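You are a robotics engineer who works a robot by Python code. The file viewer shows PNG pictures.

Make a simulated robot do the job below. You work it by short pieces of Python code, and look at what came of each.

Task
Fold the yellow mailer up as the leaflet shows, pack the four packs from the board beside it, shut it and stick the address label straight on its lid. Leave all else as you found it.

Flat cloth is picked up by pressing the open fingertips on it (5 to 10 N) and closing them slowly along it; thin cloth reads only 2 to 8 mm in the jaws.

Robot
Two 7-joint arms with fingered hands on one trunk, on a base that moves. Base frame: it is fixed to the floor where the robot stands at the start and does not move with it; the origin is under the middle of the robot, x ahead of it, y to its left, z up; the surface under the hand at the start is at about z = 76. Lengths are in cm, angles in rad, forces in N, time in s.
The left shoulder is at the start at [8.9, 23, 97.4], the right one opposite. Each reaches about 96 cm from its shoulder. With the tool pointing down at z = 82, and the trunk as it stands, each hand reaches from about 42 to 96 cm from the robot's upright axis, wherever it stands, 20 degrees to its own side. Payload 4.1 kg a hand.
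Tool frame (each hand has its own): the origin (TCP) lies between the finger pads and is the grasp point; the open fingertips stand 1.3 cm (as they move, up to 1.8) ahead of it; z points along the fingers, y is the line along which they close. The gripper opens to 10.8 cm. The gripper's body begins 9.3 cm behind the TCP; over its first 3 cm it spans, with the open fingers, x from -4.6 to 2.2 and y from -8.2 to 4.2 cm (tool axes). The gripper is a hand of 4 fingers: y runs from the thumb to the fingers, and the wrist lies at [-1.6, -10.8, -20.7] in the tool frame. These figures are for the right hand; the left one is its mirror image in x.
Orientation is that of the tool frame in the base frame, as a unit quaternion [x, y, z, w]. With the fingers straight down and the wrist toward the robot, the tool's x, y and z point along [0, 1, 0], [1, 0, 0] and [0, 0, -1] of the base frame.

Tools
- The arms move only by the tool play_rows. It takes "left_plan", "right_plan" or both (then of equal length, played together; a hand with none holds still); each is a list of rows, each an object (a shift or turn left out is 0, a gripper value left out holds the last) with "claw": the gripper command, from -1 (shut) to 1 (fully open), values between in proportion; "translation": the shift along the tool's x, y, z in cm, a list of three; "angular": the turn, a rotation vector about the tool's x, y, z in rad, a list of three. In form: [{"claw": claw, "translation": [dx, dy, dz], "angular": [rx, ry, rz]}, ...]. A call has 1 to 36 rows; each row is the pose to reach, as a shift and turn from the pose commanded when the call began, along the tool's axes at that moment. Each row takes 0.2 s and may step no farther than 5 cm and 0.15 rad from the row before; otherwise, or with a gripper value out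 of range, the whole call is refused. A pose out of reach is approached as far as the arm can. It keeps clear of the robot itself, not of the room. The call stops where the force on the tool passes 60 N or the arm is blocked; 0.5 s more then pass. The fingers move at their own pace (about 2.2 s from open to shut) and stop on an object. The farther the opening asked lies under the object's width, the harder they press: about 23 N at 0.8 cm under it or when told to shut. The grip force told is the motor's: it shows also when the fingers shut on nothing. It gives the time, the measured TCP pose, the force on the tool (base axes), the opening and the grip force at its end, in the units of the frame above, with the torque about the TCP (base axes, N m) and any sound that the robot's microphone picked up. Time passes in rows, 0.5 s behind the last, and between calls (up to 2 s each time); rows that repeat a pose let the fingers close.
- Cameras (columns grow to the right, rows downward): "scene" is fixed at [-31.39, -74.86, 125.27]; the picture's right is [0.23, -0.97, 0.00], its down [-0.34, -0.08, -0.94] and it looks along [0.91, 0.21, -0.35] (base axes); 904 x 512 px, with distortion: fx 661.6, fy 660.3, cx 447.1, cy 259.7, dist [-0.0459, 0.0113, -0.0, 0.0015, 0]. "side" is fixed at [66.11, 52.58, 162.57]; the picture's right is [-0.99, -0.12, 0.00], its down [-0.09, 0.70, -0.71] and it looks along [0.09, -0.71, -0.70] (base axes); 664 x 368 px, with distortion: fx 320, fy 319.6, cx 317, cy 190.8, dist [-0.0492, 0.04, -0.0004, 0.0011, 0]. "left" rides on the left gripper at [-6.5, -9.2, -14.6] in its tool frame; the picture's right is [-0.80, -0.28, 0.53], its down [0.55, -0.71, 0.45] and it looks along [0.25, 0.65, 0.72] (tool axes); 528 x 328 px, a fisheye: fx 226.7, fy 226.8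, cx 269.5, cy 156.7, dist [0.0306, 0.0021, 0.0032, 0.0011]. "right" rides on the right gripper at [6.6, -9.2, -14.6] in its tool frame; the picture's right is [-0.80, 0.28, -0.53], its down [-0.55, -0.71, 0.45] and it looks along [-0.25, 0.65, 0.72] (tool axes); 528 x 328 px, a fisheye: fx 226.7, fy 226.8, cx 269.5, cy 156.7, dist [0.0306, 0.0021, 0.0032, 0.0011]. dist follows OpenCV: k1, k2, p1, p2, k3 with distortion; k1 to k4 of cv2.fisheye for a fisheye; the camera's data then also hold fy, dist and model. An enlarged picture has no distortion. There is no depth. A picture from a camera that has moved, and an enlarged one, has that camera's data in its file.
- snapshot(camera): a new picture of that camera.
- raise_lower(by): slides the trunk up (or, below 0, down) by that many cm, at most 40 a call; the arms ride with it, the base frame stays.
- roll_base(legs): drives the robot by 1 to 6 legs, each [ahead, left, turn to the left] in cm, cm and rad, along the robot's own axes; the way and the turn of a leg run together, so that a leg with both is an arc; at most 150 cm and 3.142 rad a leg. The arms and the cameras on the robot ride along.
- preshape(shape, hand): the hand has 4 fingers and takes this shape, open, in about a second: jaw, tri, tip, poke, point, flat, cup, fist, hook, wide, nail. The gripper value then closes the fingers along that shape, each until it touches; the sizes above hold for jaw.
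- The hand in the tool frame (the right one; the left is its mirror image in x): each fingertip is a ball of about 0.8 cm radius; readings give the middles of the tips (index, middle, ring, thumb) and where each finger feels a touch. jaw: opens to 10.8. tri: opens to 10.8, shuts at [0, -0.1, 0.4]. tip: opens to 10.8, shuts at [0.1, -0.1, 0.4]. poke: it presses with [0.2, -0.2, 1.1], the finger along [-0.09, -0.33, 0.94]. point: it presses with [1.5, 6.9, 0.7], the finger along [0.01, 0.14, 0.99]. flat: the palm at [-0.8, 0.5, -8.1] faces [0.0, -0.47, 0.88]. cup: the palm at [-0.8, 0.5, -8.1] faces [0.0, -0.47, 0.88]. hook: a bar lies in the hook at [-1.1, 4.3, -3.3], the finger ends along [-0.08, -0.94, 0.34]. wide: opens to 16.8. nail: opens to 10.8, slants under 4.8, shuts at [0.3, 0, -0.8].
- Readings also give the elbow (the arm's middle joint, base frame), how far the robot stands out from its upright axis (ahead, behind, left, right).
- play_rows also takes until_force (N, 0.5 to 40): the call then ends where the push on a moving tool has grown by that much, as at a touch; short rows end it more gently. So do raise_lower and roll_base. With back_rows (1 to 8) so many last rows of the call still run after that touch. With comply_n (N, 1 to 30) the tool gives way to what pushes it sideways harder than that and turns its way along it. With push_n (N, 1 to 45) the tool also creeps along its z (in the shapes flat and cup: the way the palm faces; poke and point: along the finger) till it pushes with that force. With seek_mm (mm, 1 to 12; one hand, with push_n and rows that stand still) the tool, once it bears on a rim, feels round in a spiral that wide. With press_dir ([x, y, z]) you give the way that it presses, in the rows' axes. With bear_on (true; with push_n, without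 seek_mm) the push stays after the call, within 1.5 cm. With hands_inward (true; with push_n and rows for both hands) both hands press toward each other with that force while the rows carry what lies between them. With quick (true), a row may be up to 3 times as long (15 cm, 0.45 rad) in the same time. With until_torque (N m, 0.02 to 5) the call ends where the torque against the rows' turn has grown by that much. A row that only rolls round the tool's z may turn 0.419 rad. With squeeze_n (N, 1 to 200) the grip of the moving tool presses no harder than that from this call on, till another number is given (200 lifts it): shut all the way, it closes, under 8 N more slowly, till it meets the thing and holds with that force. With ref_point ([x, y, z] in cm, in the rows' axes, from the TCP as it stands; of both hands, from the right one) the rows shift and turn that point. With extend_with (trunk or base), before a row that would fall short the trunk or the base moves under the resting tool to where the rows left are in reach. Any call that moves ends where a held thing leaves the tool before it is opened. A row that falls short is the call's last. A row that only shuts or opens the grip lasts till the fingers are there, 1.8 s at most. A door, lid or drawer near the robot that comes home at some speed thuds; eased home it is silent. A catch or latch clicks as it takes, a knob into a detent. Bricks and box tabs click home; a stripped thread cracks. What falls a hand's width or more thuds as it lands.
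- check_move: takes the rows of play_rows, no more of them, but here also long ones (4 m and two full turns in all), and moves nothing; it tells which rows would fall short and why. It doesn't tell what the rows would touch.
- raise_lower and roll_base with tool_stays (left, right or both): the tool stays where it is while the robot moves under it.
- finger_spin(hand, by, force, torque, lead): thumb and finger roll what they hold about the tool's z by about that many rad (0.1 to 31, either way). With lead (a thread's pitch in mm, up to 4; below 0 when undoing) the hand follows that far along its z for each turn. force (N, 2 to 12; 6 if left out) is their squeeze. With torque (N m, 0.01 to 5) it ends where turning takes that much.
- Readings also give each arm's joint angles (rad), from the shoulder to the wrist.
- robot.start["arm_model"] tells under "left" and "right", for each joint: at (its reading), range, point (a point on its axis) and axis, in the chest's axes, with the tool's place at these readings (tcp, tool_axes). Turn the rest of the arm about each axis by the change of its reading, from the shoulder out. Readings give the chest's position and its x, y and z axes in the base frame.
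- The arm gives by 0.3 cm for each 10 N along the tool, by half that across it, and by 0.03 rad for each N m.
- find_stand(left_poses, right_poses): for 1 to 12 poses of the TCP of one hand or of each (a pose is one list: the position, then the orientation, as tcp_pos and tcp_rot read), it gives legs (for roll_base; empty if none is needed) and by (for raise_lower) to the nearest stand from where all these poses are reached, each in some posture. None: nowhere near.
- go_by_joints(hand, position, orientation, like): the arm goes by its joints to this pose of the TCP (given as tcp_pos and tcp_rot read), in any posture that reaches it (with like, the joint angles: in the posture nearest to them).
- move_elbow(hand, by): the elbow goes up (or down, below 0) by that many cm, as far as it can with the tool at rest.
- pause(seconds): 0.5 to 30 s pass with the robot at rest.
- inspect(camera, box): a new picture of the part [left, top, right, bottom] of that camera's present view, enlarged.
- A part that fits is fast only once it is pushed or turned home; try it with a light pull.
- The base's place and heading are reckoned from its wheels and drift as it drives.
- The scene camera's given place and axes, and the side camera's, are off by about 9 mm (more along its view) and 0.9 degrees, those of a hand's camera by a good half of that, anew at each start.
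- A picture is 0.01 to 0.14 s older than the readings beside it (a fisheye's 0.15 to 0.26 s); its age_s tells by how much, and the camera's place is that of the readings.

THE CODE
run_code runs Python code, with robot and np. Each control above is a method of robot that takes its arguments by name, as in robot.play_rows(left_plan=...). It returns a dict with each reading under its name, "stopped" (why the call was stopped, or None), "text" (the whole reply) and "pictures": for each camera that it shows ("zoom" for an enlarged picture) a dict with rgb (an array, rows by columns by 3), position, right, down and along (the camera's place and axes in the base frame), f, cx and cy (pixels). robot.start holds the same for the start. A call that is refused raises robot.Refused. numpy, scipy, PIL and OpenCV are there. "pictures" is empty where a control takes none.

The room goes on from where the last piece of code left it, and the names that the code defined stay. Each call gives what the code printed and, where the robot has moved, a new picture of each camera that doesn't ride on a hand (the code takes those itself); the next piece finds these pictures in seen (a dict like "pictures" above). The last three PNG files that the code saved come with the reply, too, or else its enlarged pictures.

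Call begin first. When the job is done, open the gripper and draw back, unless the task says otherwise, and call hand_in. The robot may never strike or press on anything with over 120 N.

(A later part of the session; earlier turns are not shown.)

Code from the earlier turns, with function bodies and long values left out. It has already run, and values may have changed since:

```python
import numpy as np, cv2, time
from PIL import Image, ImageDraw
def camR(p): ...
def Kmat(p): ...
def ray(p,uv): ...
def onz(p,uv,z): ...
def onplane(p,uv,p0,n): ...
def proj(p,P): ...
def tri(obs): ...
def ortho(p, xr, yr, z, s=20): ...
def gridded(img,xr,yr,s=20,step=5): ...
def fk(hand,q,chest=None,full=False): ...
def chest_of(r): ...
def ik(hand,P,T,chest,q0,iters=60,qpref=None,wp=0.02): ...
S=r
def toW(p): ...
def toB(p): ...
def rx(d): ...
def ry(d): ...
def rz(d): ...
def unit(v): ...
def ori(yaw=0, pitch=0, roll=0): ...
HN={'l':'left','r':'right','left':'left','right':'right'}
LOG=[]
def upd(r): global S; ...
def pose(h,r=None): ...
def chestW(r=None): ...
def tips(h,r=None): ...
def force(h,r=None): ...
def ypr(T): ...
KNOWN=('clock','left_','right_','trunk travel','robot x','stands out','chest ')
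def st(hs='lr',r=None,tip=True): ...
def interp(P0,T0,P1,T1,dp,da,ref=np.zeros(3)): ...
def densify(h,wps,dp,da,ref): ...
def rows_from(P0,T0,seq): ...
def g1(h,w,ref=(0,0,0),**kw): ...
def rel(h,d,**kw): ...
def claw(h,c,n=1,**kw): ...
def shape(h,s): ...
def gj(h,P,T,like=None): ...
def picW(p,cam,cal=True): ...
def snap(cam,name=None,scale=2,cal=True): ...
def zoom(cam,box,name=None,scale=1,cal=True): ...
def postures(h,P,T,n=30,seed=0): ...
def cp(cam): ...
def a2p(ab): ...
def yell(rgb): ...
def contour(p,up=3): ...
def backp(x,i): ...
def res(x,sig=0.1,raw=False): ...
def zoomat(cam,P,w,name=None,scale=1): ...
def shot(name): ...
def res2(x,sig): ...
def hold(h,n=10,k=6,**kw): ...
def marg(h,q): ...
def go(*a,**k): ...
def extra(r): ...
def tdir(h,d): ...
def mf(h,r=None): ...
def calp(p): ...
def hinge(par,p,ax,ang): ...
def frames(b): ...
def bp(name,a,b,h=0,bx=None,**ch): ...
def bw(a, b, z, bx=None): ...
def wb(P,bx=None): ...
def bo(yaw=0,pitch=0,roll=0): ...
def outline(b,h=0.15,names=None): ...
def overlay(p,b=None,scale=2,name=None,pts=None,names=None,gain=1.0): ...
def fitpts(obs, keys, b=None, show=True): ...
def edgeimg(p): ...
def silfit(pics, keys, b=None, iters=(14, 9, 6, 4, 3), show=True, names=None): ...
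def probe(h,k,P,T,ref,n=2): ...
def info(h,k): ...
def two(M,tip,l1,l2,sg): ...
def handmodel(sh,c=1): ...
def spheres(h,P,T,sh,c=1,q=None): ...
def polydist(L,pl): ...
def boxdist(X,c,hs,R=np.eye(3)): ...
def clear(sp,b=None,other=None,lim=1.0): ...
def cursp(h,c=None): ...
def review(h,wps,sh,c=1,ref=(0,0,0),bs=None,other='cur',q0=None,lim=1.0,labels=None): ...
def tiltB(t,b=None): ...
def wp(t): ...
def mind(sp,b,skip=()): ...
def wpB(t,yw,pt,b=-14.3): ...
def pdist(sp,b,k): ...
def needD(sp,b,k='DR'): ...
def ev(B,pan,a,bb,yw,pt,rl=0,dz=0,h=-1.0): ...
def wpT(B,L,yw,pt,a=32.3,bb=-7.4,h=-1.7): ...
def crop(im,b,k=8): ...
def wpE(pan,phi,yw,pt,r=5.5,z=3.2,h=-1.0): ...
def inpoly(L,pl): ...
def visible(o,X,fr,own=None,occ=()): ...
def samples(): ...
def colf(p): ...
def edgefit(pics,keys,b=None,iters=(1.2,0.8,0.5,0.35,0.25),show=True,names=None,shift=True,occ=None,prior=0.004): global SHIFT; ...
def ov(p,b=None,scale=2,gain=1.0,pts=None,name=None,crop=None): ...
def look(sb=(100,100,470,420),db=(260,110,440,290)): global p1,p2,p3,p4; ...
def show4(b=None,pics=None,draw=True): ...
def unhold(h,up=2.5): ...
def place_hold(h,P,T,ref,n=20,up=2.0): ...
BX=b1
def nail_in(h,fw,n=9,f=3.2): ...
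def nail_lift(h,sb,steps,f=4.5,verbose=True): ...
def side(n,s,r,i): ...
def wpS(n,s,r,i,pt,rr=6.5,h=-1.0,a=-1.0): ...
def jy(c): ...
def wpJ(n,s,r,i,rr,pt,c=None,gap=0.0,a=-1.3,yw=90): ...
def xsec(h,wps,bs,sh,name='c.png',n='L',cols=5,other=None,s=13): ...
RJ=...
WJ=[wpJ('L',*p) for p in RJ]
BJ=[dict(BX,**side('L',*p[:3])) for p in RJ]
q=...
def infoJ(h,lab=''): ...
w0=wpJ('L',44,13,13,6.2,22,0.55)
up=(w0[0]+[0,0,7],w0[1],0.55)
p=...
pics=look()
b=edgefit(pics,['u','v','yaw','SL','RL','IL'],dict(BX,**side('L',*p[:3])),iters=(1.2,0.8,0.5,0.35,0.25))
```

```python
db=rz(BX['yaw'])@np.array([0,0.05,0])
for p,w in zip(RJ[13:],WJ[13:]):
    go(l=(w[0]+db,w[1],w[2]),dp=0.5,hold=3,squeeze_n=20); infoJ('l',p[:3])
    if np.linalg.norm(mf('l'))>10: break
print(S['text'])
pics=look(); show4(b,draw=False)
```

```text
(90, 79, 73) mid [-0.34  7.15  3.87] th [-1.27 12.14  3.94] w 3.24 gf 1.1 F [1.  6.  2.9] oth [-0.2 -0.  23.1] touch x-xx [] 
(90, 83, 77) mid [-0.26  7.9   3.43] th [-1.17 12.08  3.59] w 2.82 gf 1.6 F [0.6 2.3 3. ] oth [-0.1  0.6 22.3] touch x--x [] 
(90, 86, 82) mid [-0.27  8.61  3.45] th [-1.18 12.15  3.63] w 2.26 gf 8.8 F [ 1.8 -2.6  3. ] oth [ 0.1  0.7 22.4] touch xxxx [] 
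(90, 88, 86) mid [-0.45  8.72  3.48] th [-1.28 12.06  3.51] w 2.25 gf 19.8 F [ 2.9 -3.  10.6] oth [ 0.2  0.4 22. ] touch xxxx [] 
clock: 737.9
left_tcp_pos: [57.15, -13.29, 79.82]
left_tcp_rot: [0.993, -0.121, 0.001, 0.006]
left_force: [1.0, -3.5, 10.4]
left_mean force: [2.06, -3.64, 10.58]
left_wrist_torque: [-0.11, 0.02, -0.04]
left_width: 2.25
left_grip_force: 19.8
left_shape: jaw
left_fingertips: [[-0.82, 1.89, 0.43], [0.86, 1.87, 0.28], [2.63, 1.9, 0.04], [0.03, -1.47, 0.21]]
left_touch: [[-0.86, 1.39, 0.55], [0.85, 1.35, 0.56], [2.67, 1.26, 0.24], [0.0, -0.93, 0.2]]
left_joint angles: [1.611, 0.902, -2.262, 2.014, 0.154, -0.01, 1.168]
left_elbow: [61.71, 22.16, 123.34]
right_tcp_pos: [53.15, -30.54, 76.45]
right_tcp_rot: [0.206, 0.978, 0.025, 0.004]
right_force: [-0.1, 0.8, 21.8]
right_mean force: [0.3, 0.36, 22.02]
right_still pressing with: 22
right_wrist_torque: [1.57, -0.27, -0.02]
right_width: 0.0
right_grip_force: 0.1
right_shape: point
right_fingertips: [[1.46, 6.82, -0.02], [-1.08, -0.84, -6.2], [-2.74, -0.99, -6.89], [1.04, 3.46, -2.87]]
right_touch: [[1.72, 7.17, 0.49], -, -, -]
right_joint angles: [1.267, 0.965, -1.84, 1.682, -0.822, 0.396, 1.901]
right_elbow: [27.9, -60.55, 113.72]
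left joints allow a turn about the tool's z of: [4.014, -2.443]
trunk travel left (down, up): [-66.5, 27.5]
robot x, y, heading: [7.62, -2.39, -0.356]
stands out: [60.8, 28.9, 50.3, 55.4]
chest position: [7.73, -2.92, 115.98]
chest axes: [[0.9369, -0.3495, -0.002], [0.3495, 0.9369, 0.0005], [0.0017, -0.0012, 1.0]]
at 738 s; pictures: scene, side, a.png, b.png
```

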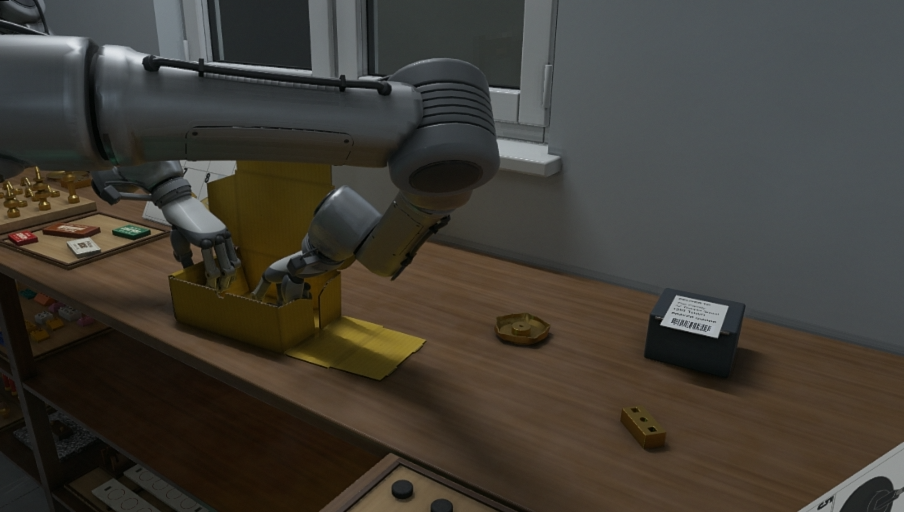

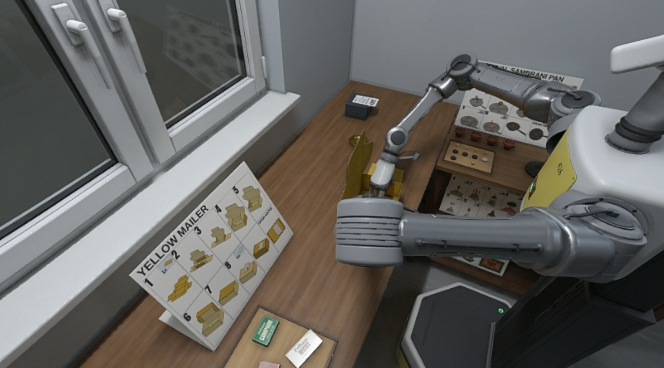

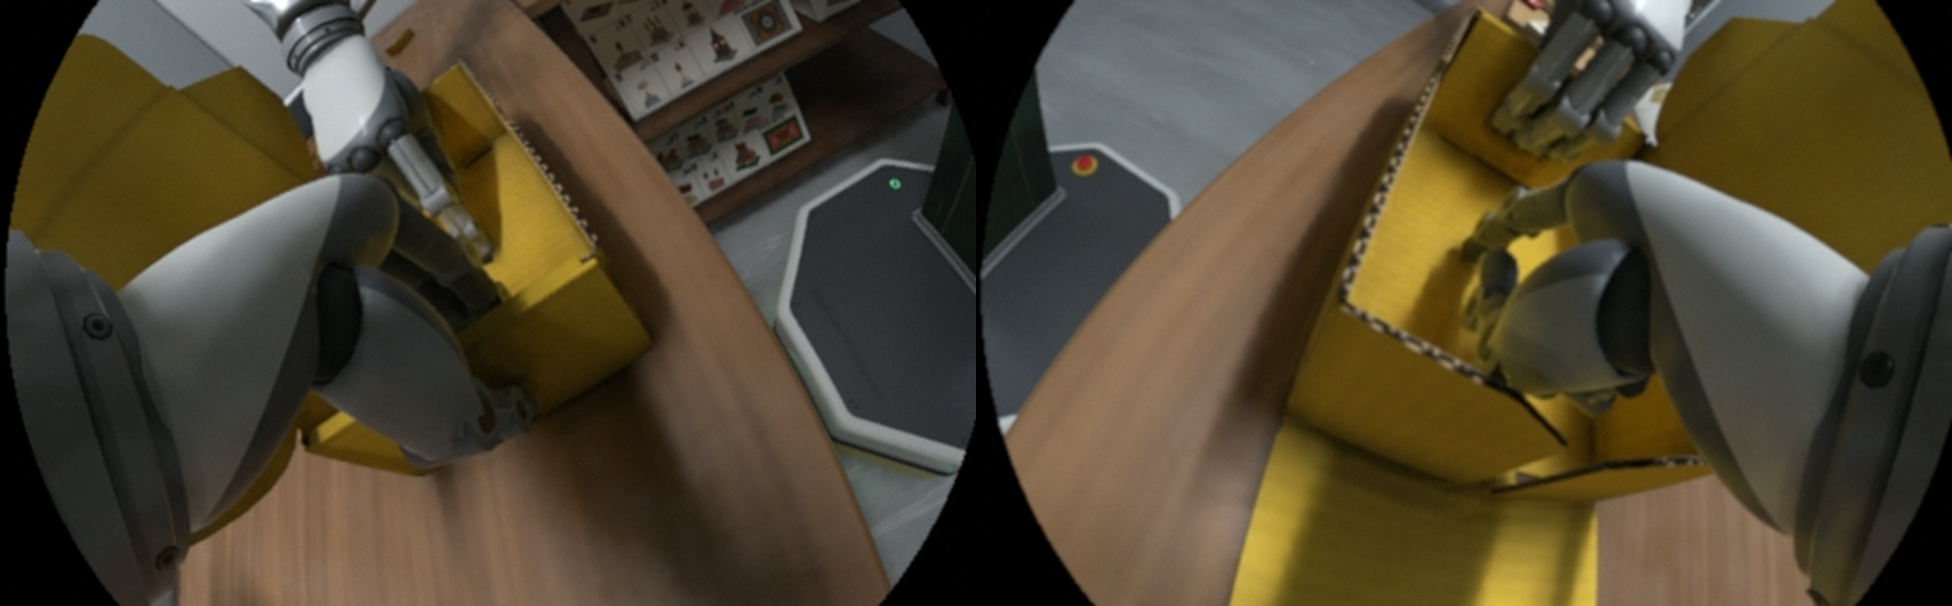

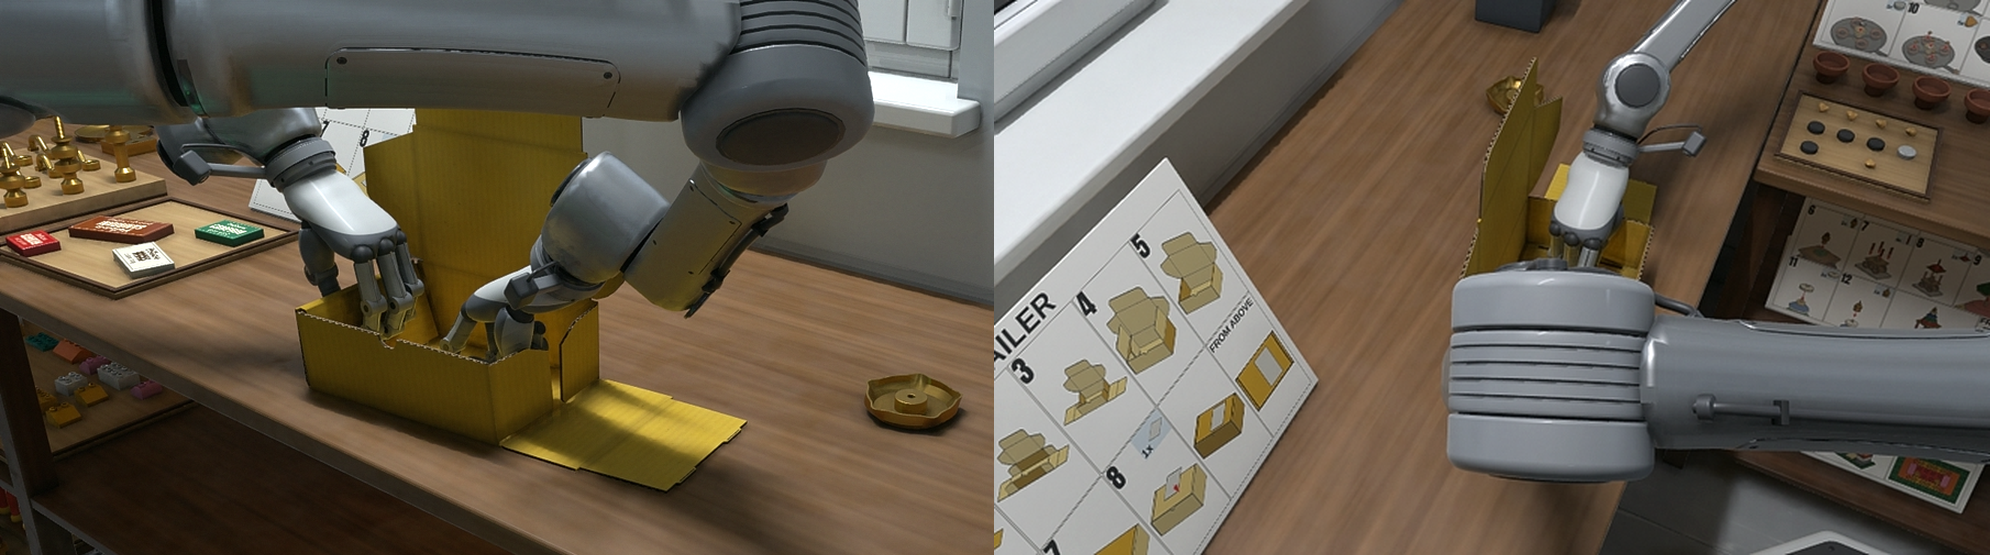

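```python
z1=zoomat('right',bw(-2,9.5,3),20,'a.png',2.2)
z2=zoomat('left',bw(-6,10.8,7.5),7,'b.png',2.2)
z3=zoomat('scene',bw(-2,10,6.5),16,'c.png',1.4)
```

```text
at 738 s; pictures: a.png, b.png, c.png
```

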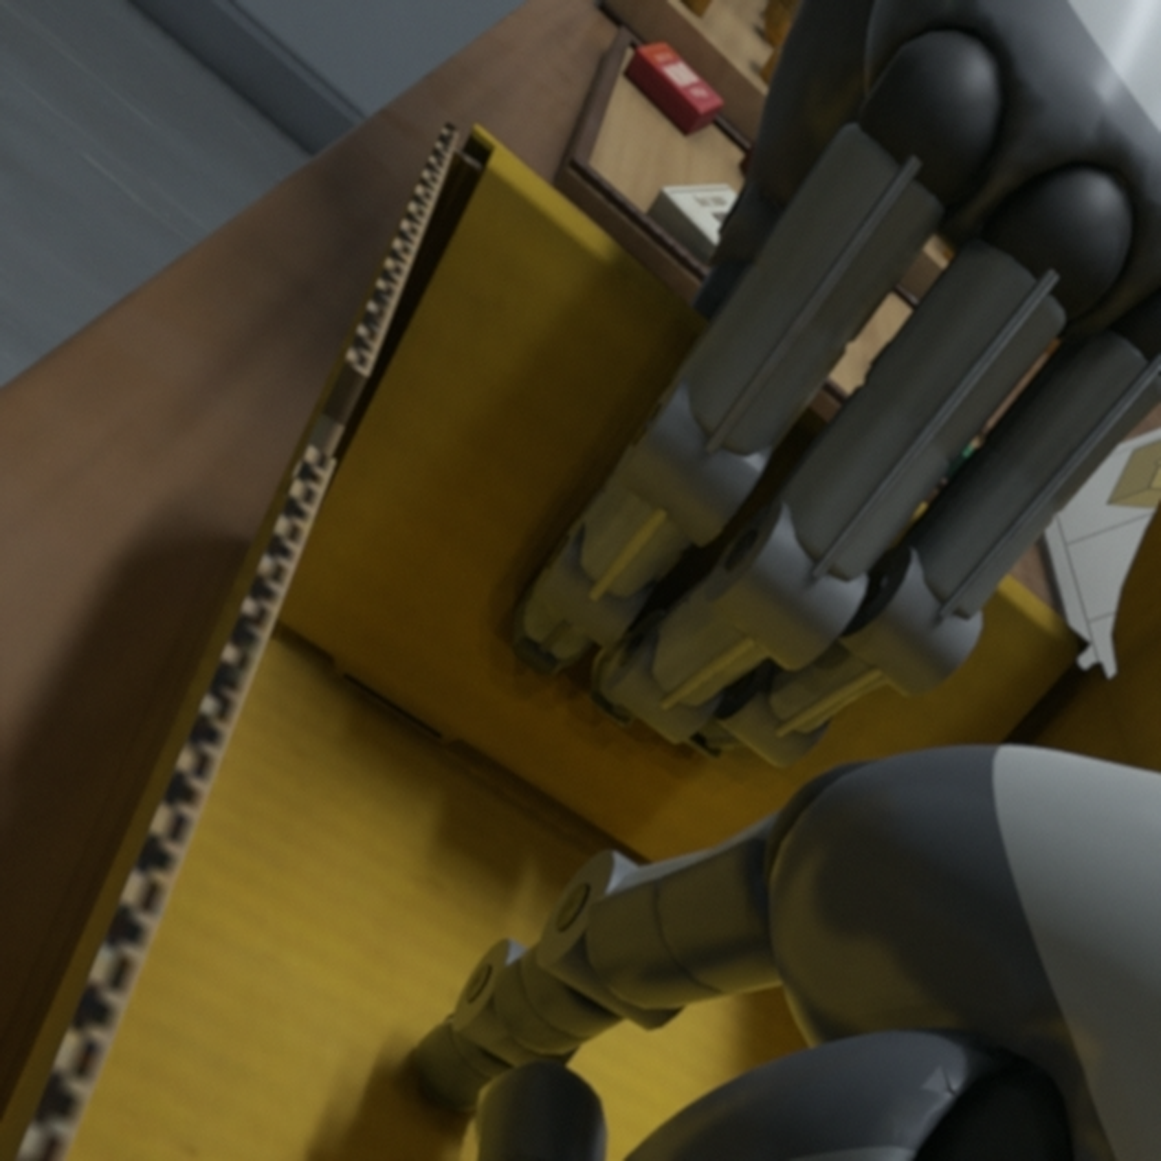

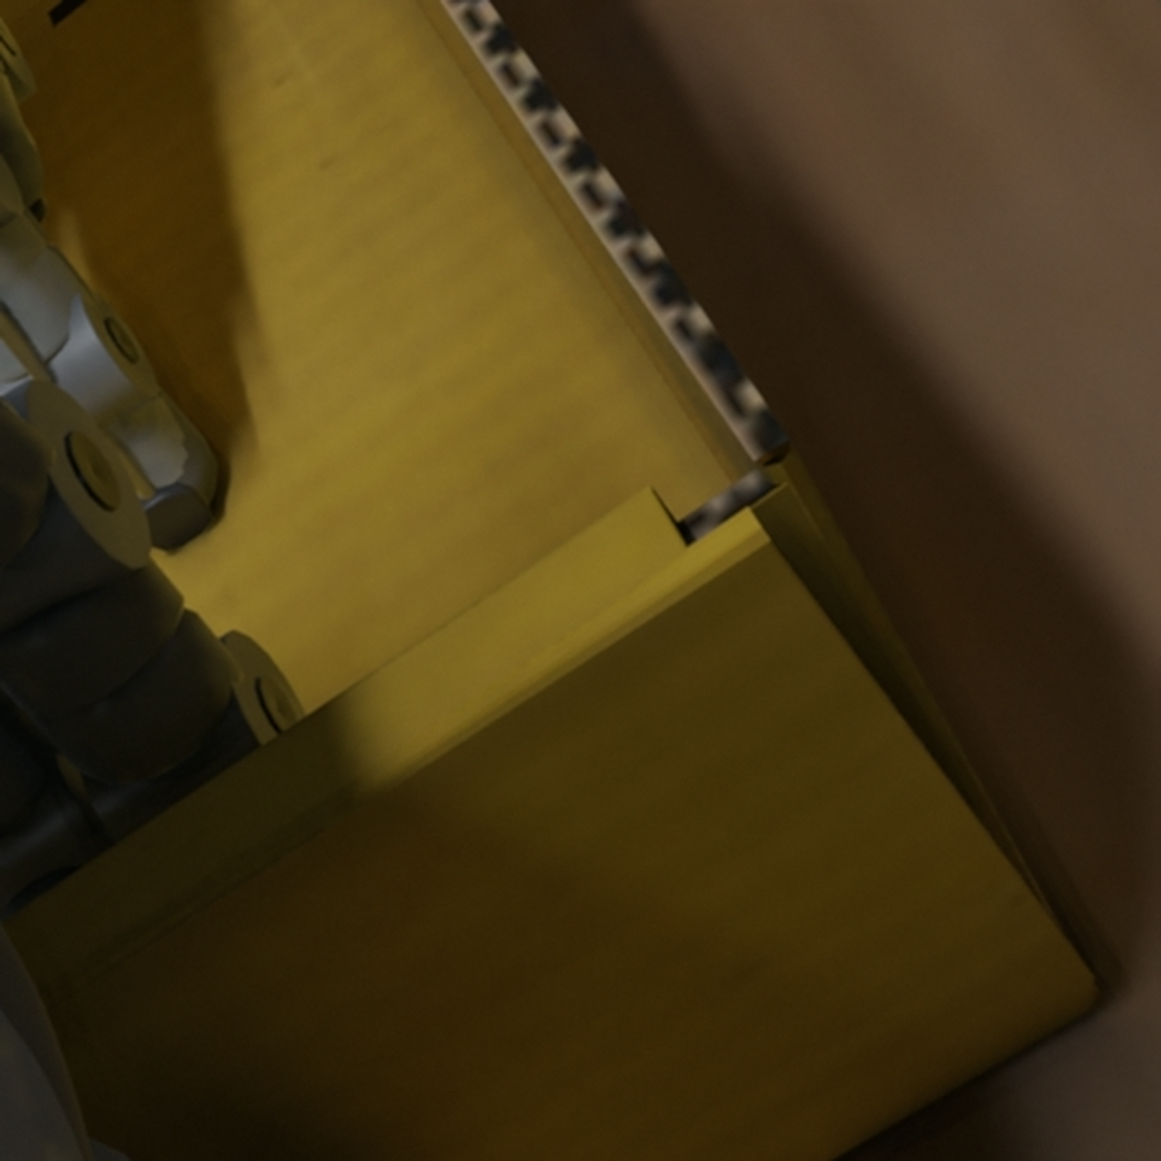

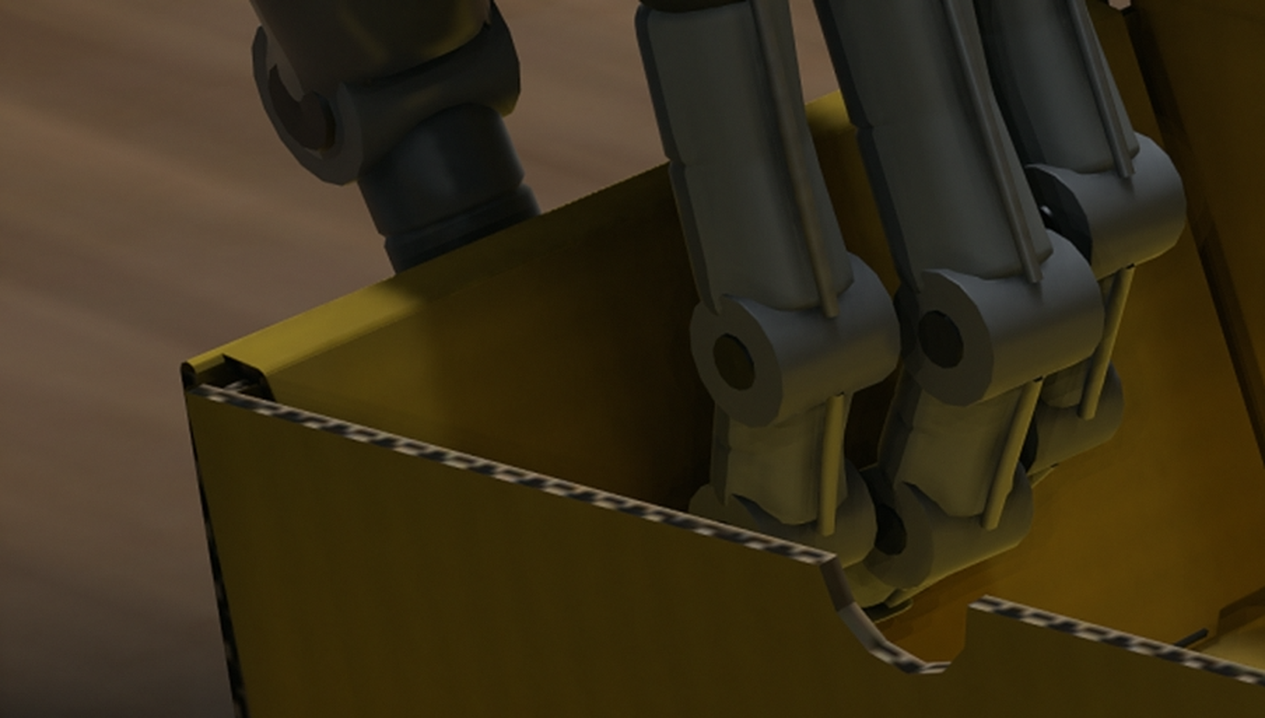

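```python
for i in range(4):
    P,T=pose('l'); go(l=(P+[0,0,0.15],T,-1),hold=4,squeeze_n=25); infoJ('l',i)
    if S['left_width']<1.6 or mf('l')[2]<-6: break
print([l for l in S['text'].split('\n') if not l.startswith(KNOWN)])
```

```text
0 mid [-0.32  8.62  3.36] th [-1.24 12.06  3.51] w 2.21 gf 23.2 F [ 2.7 -4.1  8.7] oth [-0.1  0.9 21.9] touch xxxx [] 
1 mid [-0.2   8.54  3.42] th [-1.12 11.97  3.59] w 2.14 gf 23.2 F [ 2.9 -5.   4.8] oth [-0.5  1.2 22.3] touch xxxx [] 
2 mid [-0.25  8.91  3.5 ] th [-1.09 12.04  3.56] w 2.06 gf 22.6 F [ 2.2 -3.2  1.6] oth [ 0.1  1.1 22.4] touch xxxx [] 
3 mid [-0.58  9.16  3.64] th [-1.41 12.06  3.82] w 1.72 gf 23.4 F [ 3.5 -2.6 -0. ] oth [-0.7  1.2 22.2] touch xxxx [] 
["left joints allow a turn about the tool's z of: [4.014, -2.443]"]
at 744 s; pictures: scene, side
```

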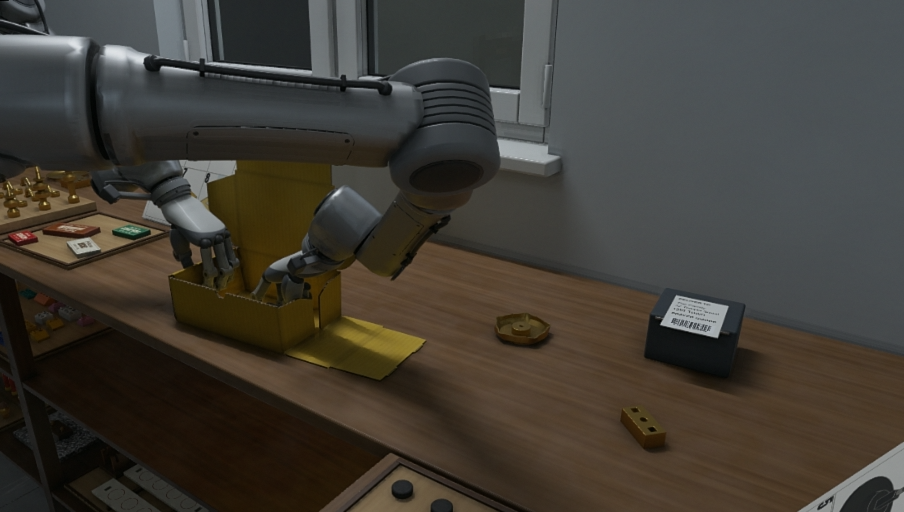

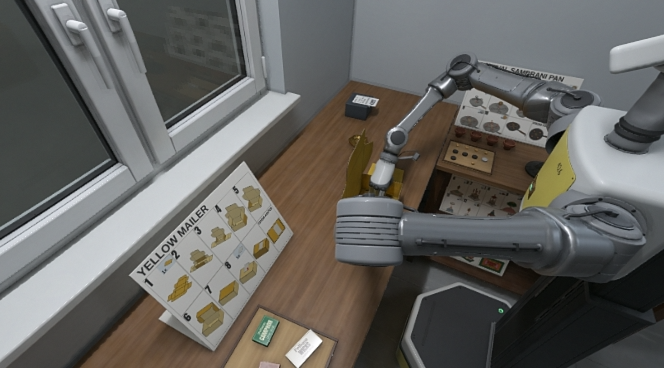

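```python
for i in range(4):
    P,T=pose('l'); Fb=mf('l')@rz(BX['yaw'])
    d=np.array([np.clip(Fb[0]*0.02,-.1,.1),np.clip((Fb[1]+2)*0.03+0.08,-.15,.15),0.1 if Fb[2]>-3 else 0])
    go(l=(P+rz(BX['yaw'])@d,T,-1),hold=5,squeeze_n=25); infoJ('l',i)
    ex=[l for l in S['text'].split('\n') if not l.startswith(KNOWN) and 'joints allow' not in l]
    if ex: print(ex)
    if S['left_width']<1.0 or mf('l')[2]<-7: break
z1=zoomat('right',bw(-2,9.5,3),20,'a.png',1.8)
z3=zoomat('scene',bw(-2,10,6.5),16,'c.png',1.2)
```

```text
0 mid [-0.25  9.59  3.56] th [-1.58 12.16  3.6 ] w 1.46 gf 23.0 F [ 2.8 -1.1  0.1] oth [-0.5  0.9 22.2] touch xxxx [] 
1 mid [-0.3   9.92  3.65] th [-1.49 12.02  3.73] w 0.99 gf 23.1 F [2.  1.4 0. ] oth [-0.9  0.6 22.9] touch xxxx []
at 748 s; pictures: scene, side, a.png, c.png
```

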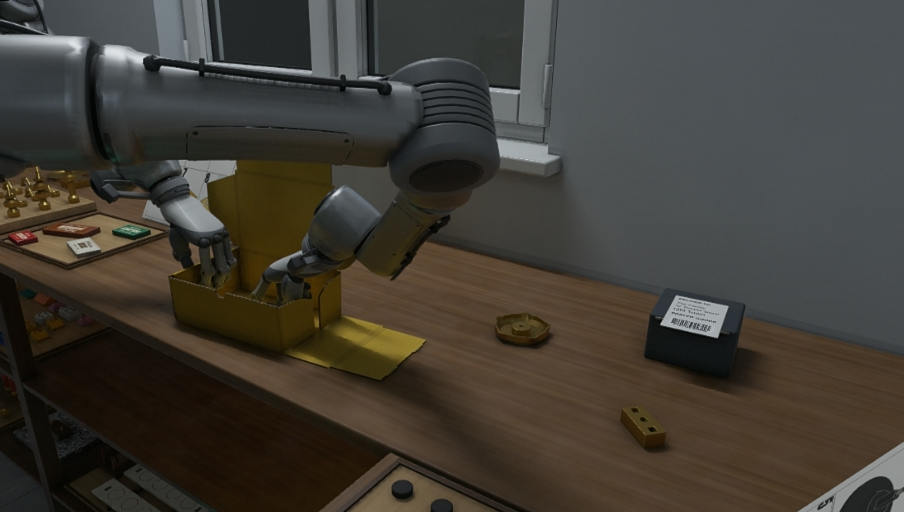

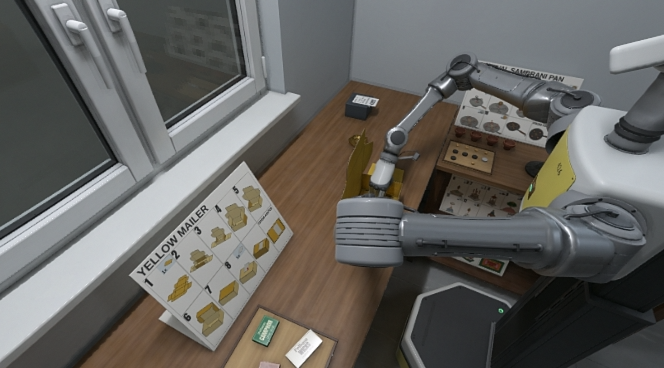

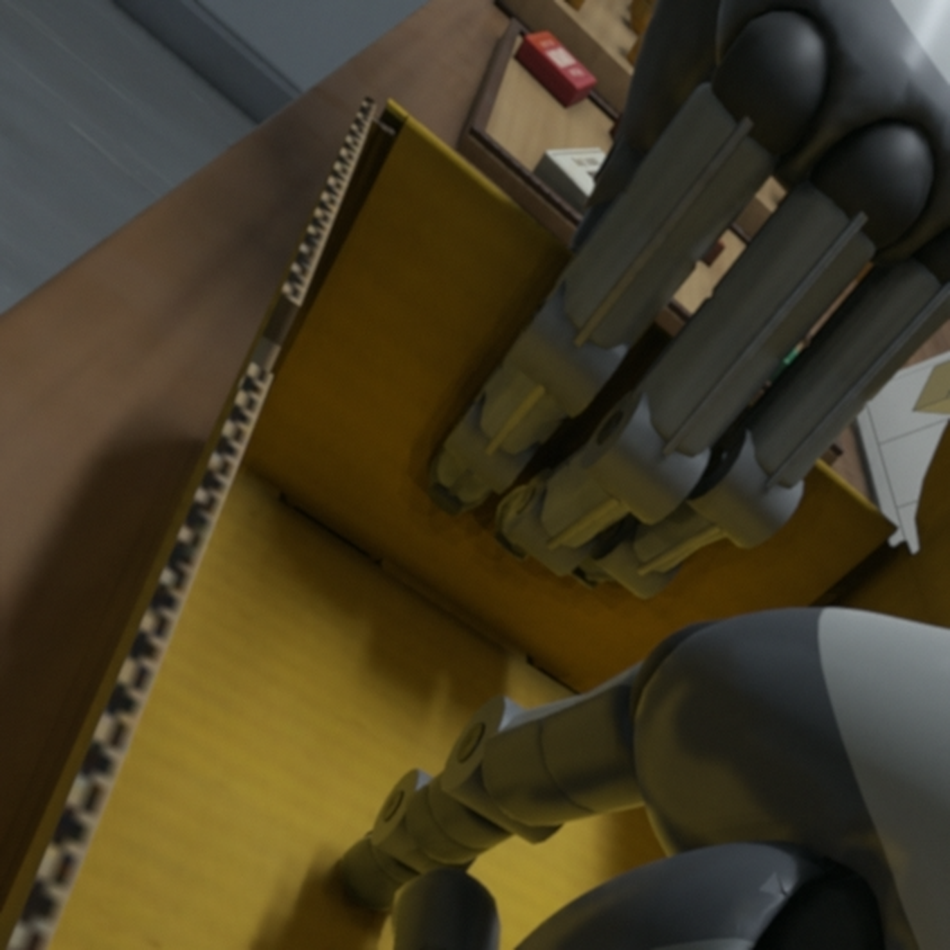

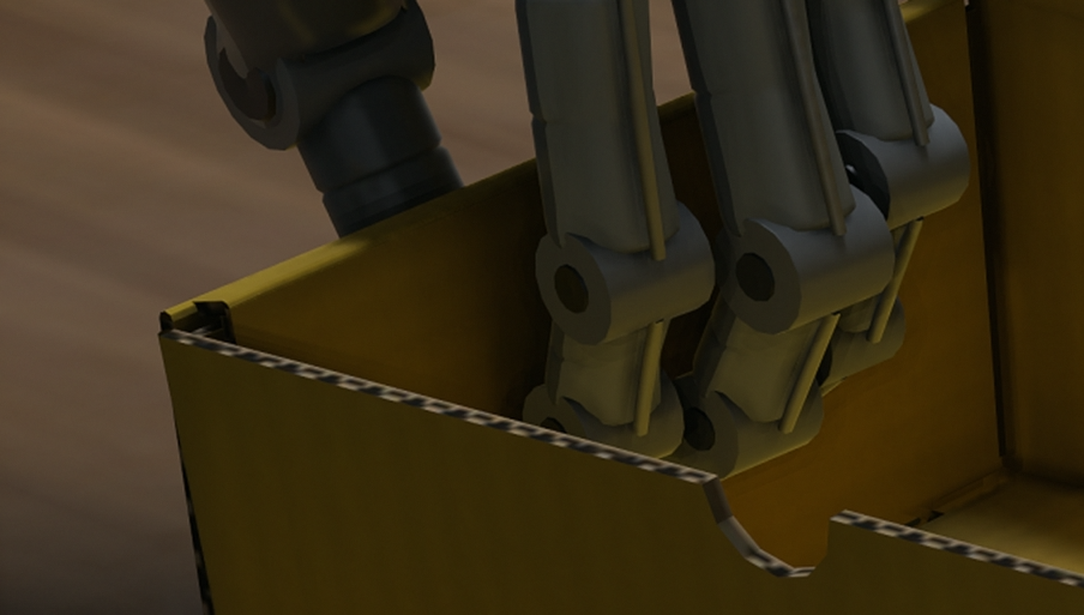

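```python
def snd(r=None): return [l for l in (r or S)['text'].split('\n') if (not l.startswith(KNOWN) or 'sound' in l) and 'joints allow' not in l]
for i in range(5):
    P,T=pose('l'); Fb=mf('l')@rz(BX['yaw'])
    d=np.array([np.clip(Fb[0]*0.02,-.1,.1),np.clip((Fb[1])*0.03,-.15,.15),-0.15])
    go(l=(P+rz(BX['yaw'])@d,T,-1),hold=5,squeeze_n=25); infoJ('l',i)
    if snd(): print(snd())
    if mf('l')[2]>11: break
z1=zoomat('right',bw(-2,9.5,3),20,'a.png',1.8)
z3=zoomat('scene',bw(-2,10,6.5),16,'c.png',1.2)
```

```text
0 mid [-0.35  9.97  3.65] th [-1.43 12.09  3.73] w 0.87 gf 22.9 F [ 2.   1.8 -0.1] oth [-1.2  0.6 23. ] touch xxxx [] 
1 mid [-0.23 10.06  3.63] th [-1.33 12.06  3.72] w 0.88 gf 22.7 F [-1.2 -1.6  0. ] oth [-0.4  0.1 22.1] touch xxxx [] 
2 mid [-0.23 10.05  3.6 ] th [-1.33 12.05  3.69] w 0.88 gf 22.9 F [-1.6 -0.   2.9] oth [-0.3  1.  22.2] touch xxxx [] 
3 mid [-0.08  9.93  3.54] th [-1.19 11.93  3.63] w 0.92 gf 23.0 F [-1.6  1.2  7.3] oth [ 0.   0.7 22.3] touch xxxx [] 
4 mid [-0.09  9.94  3.52] th [-1.19 11.94  3.61] w 0.92 gf 22.6 F [-0.9  0.7 10.3] oth [ 0.1  0.5 22.2] touch xxxx []
at 757 s; pictures: scene, side, a.png, c.png
```

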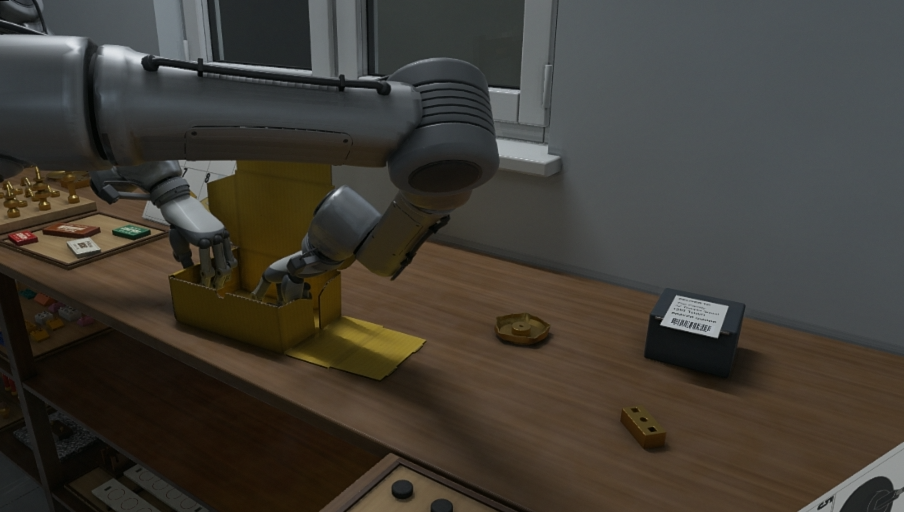

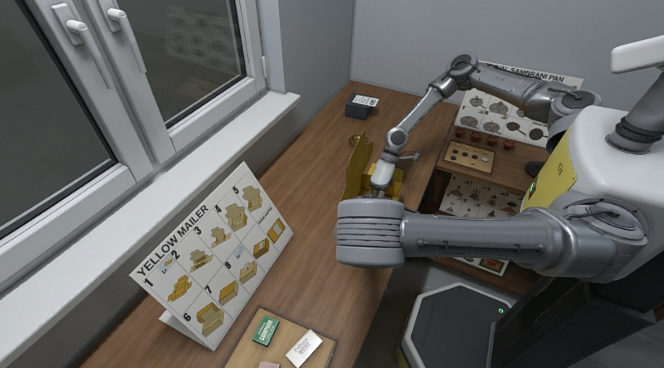

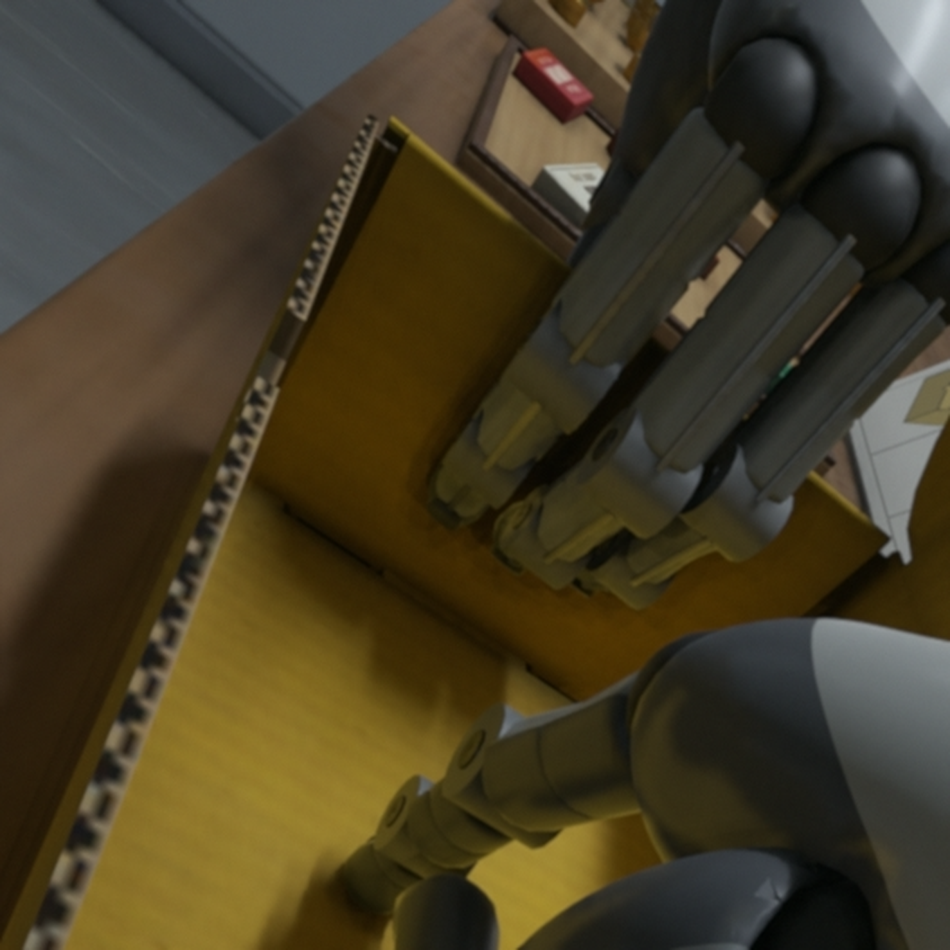

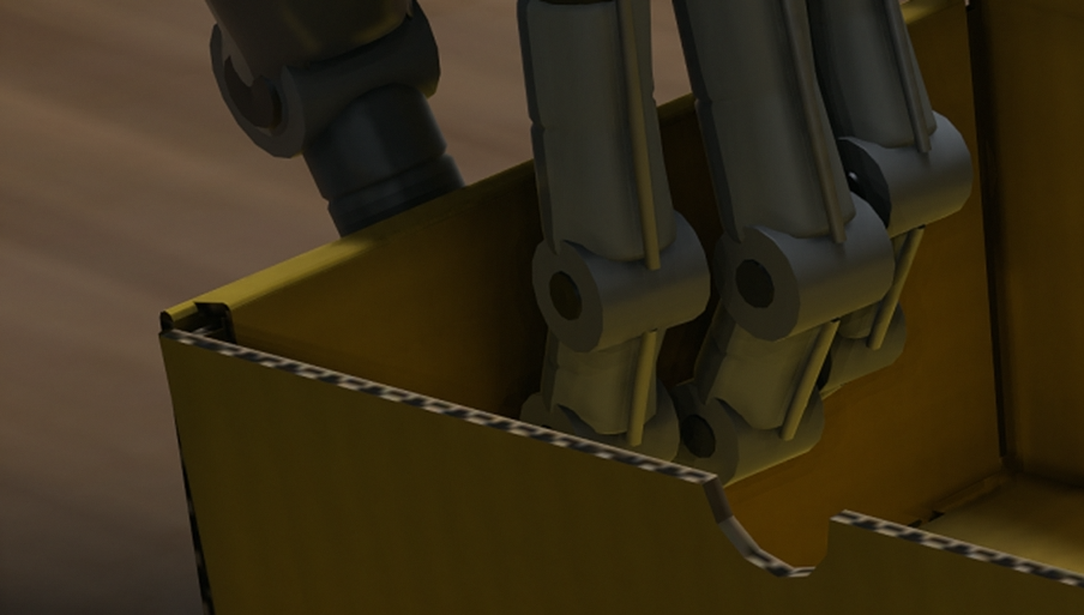

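```python
keys=set()
for r_ in LOG: keys|=set(r_.keys())
print(sorted(keys))
for r_ in LOG[-25:]:
    e_=snd(r_)
    if e_: print(r_['clock'],e_)
z1=zoomat('right',bw(-3.6,10.4,0.4),7,'a.png',1.8)
z3=zoomat('scene',bw(5,10.4,0.6),7,'c.png',1.2)
z2=zoomat('left',bw(-6,10.8,7.5),5,'b.png',1.5)
```

```text
['chest axes', 'chest position', 'clock', 'left hand out of reach, approached as far as the arm can', "left joints allow a turn about the tool's z of", 'left_elbow', 'left_fingertips', 'left_force', 'left_grip_force', 'left_joint angles', 'left_mean force', 'left_shape', 'left_still pressing with', 'left_tcp_pos', 'left_tcp_rot', 'left_touch', 'left_width', 'left_wrist_torque', 'right hand out of reach, approached as far as the arm can', "right joints allow a turn about the tool's z of", 'right_elbow', 'right_fingertips', 'right_force', 'right_grip_force', 'right_joint angles', 'right_mean force', 'right_shape', 'right_still pressing with', 'right_tcp_pos', 'right_tcp_rot', 'right_touch', 'right_width', 'right_wrist_torque', 'robot x, y, heading', 'stands out', 'stopped', 'stopped in row 10 (right hand)', 'stopped in row 11 (left hand)', 'stopped in row 11 (right hand)', 'stopped in row 12 (left hand)', 'stopped in row 12 (right hand)', 'stopped in row 26 (right hand)', 'stopped in row 6 (left hand)', 'stopped in row 6 (right hand)', 'stopped in row 7 (left hand)', 'stopped in row 7 (right hand)', 'stopped in row 8 (left hand)', 'stopped in row 8 (right hand)', 'stopped in row 9 (left hand)', 'stopped in row 9 (right hand)', 'text', 'trunk travel left (down, up)']
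at 757 s; pictures: a.png, c.png, b.png
```

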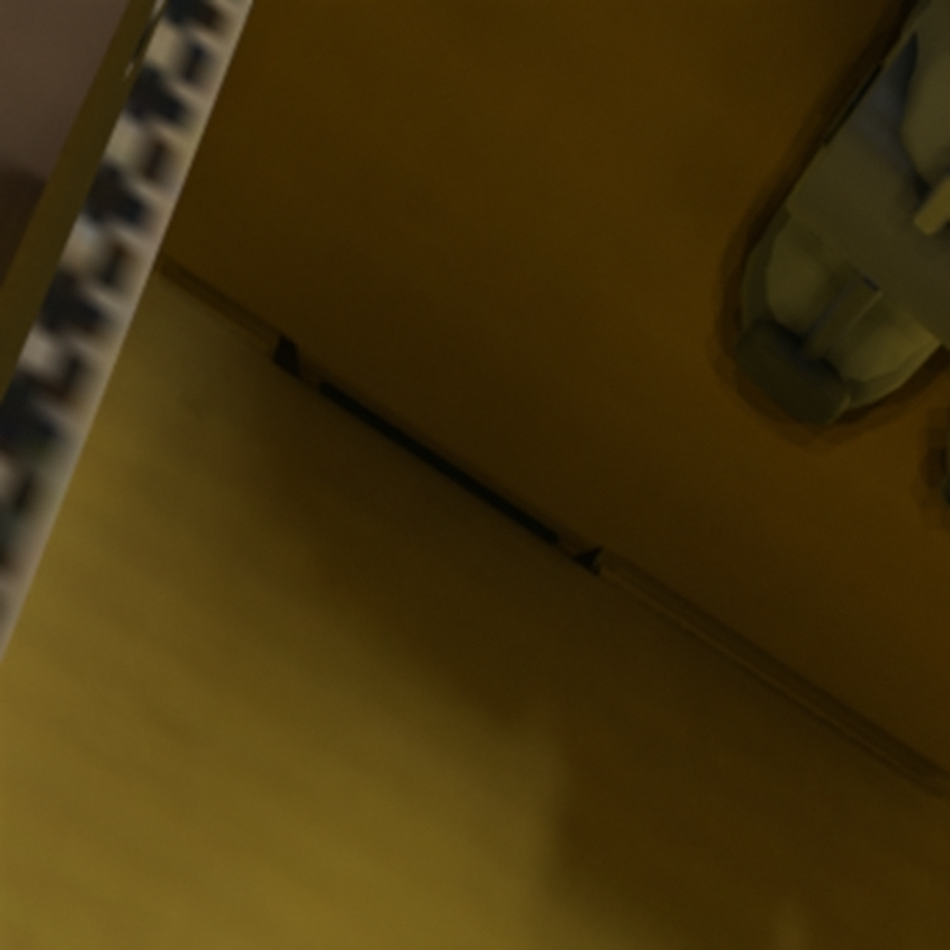

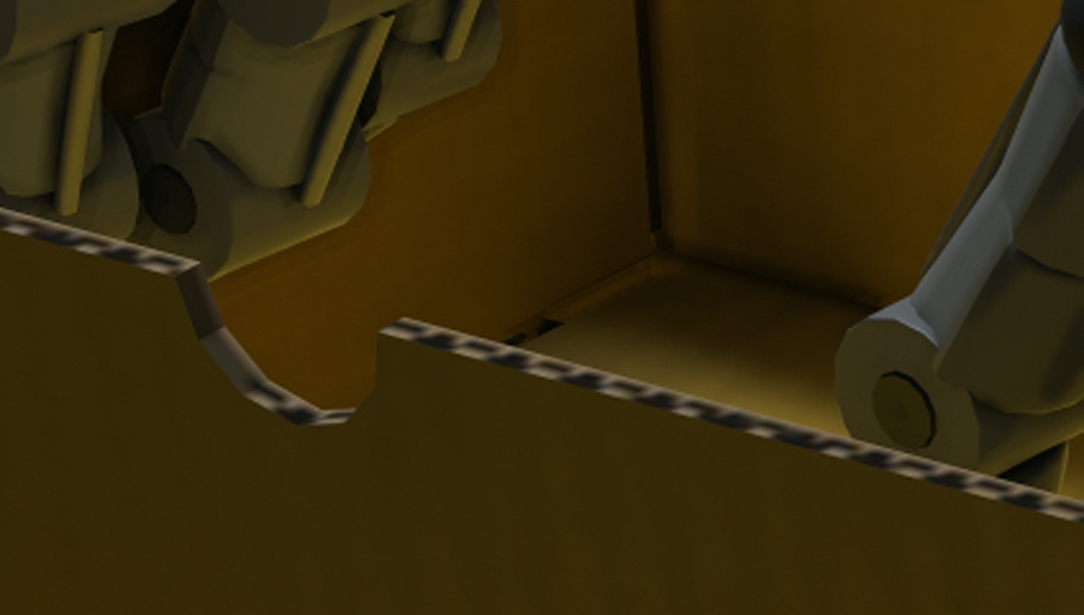

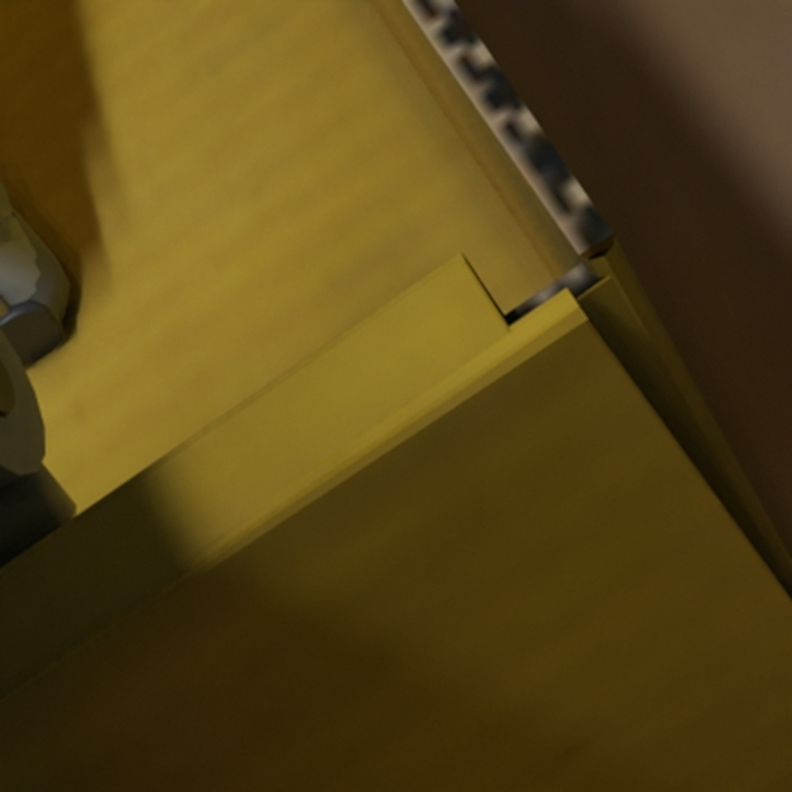

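```python
for sq in (14,9,6):
    P,T=pose('l'); Fb=mf('l')@rz(BX['yaw'])
    d=np.array([np.clip(Fb[0]*0.02,-.1,.1),np.clip((Fb[1])*0.03,-.15,.15),-0.05])
    go(l=(P+rz(BX['yaw'])@d,T,-1),hold=6,squeeze_n=sq); infoJ('l',sq)
    if snd(): print(snd())
z1=zoomat('right',bw(-3.6,10.4,0.4),7,'a.png',1.5)
z3=zoomat('scene',bw(-2,10,6.5),16,'c.png',1.2)
```

```text
14 mid [-0.2   9.95  3.33] th [-1.23 12.07  3.51] w 1.05 gf 13.9 F [ 0.7  1.1 11.6] oth [ 0.3  0.1 22. ] touch xxxx ['heard: click, click'] 
['heard: click, click']
9 mid [-0.2   9.92  2.93] th [-1.26 12.1   3.11] w 0.99 gf 8.9 F [-0.4  0.7  7.4] oth [-0.1  0.2 22.1] touch xxxx [] 
6 mid [-0.19  9.8   3.03] th [-1.39 12.09  3.13] w 0.88 gf 6.4 F [-0.6  0.6  4.7] oth [ 0.1  0.3 22.4] touch xx-x []
at 762 s; pictures: scene, side, a.png, c.png
```

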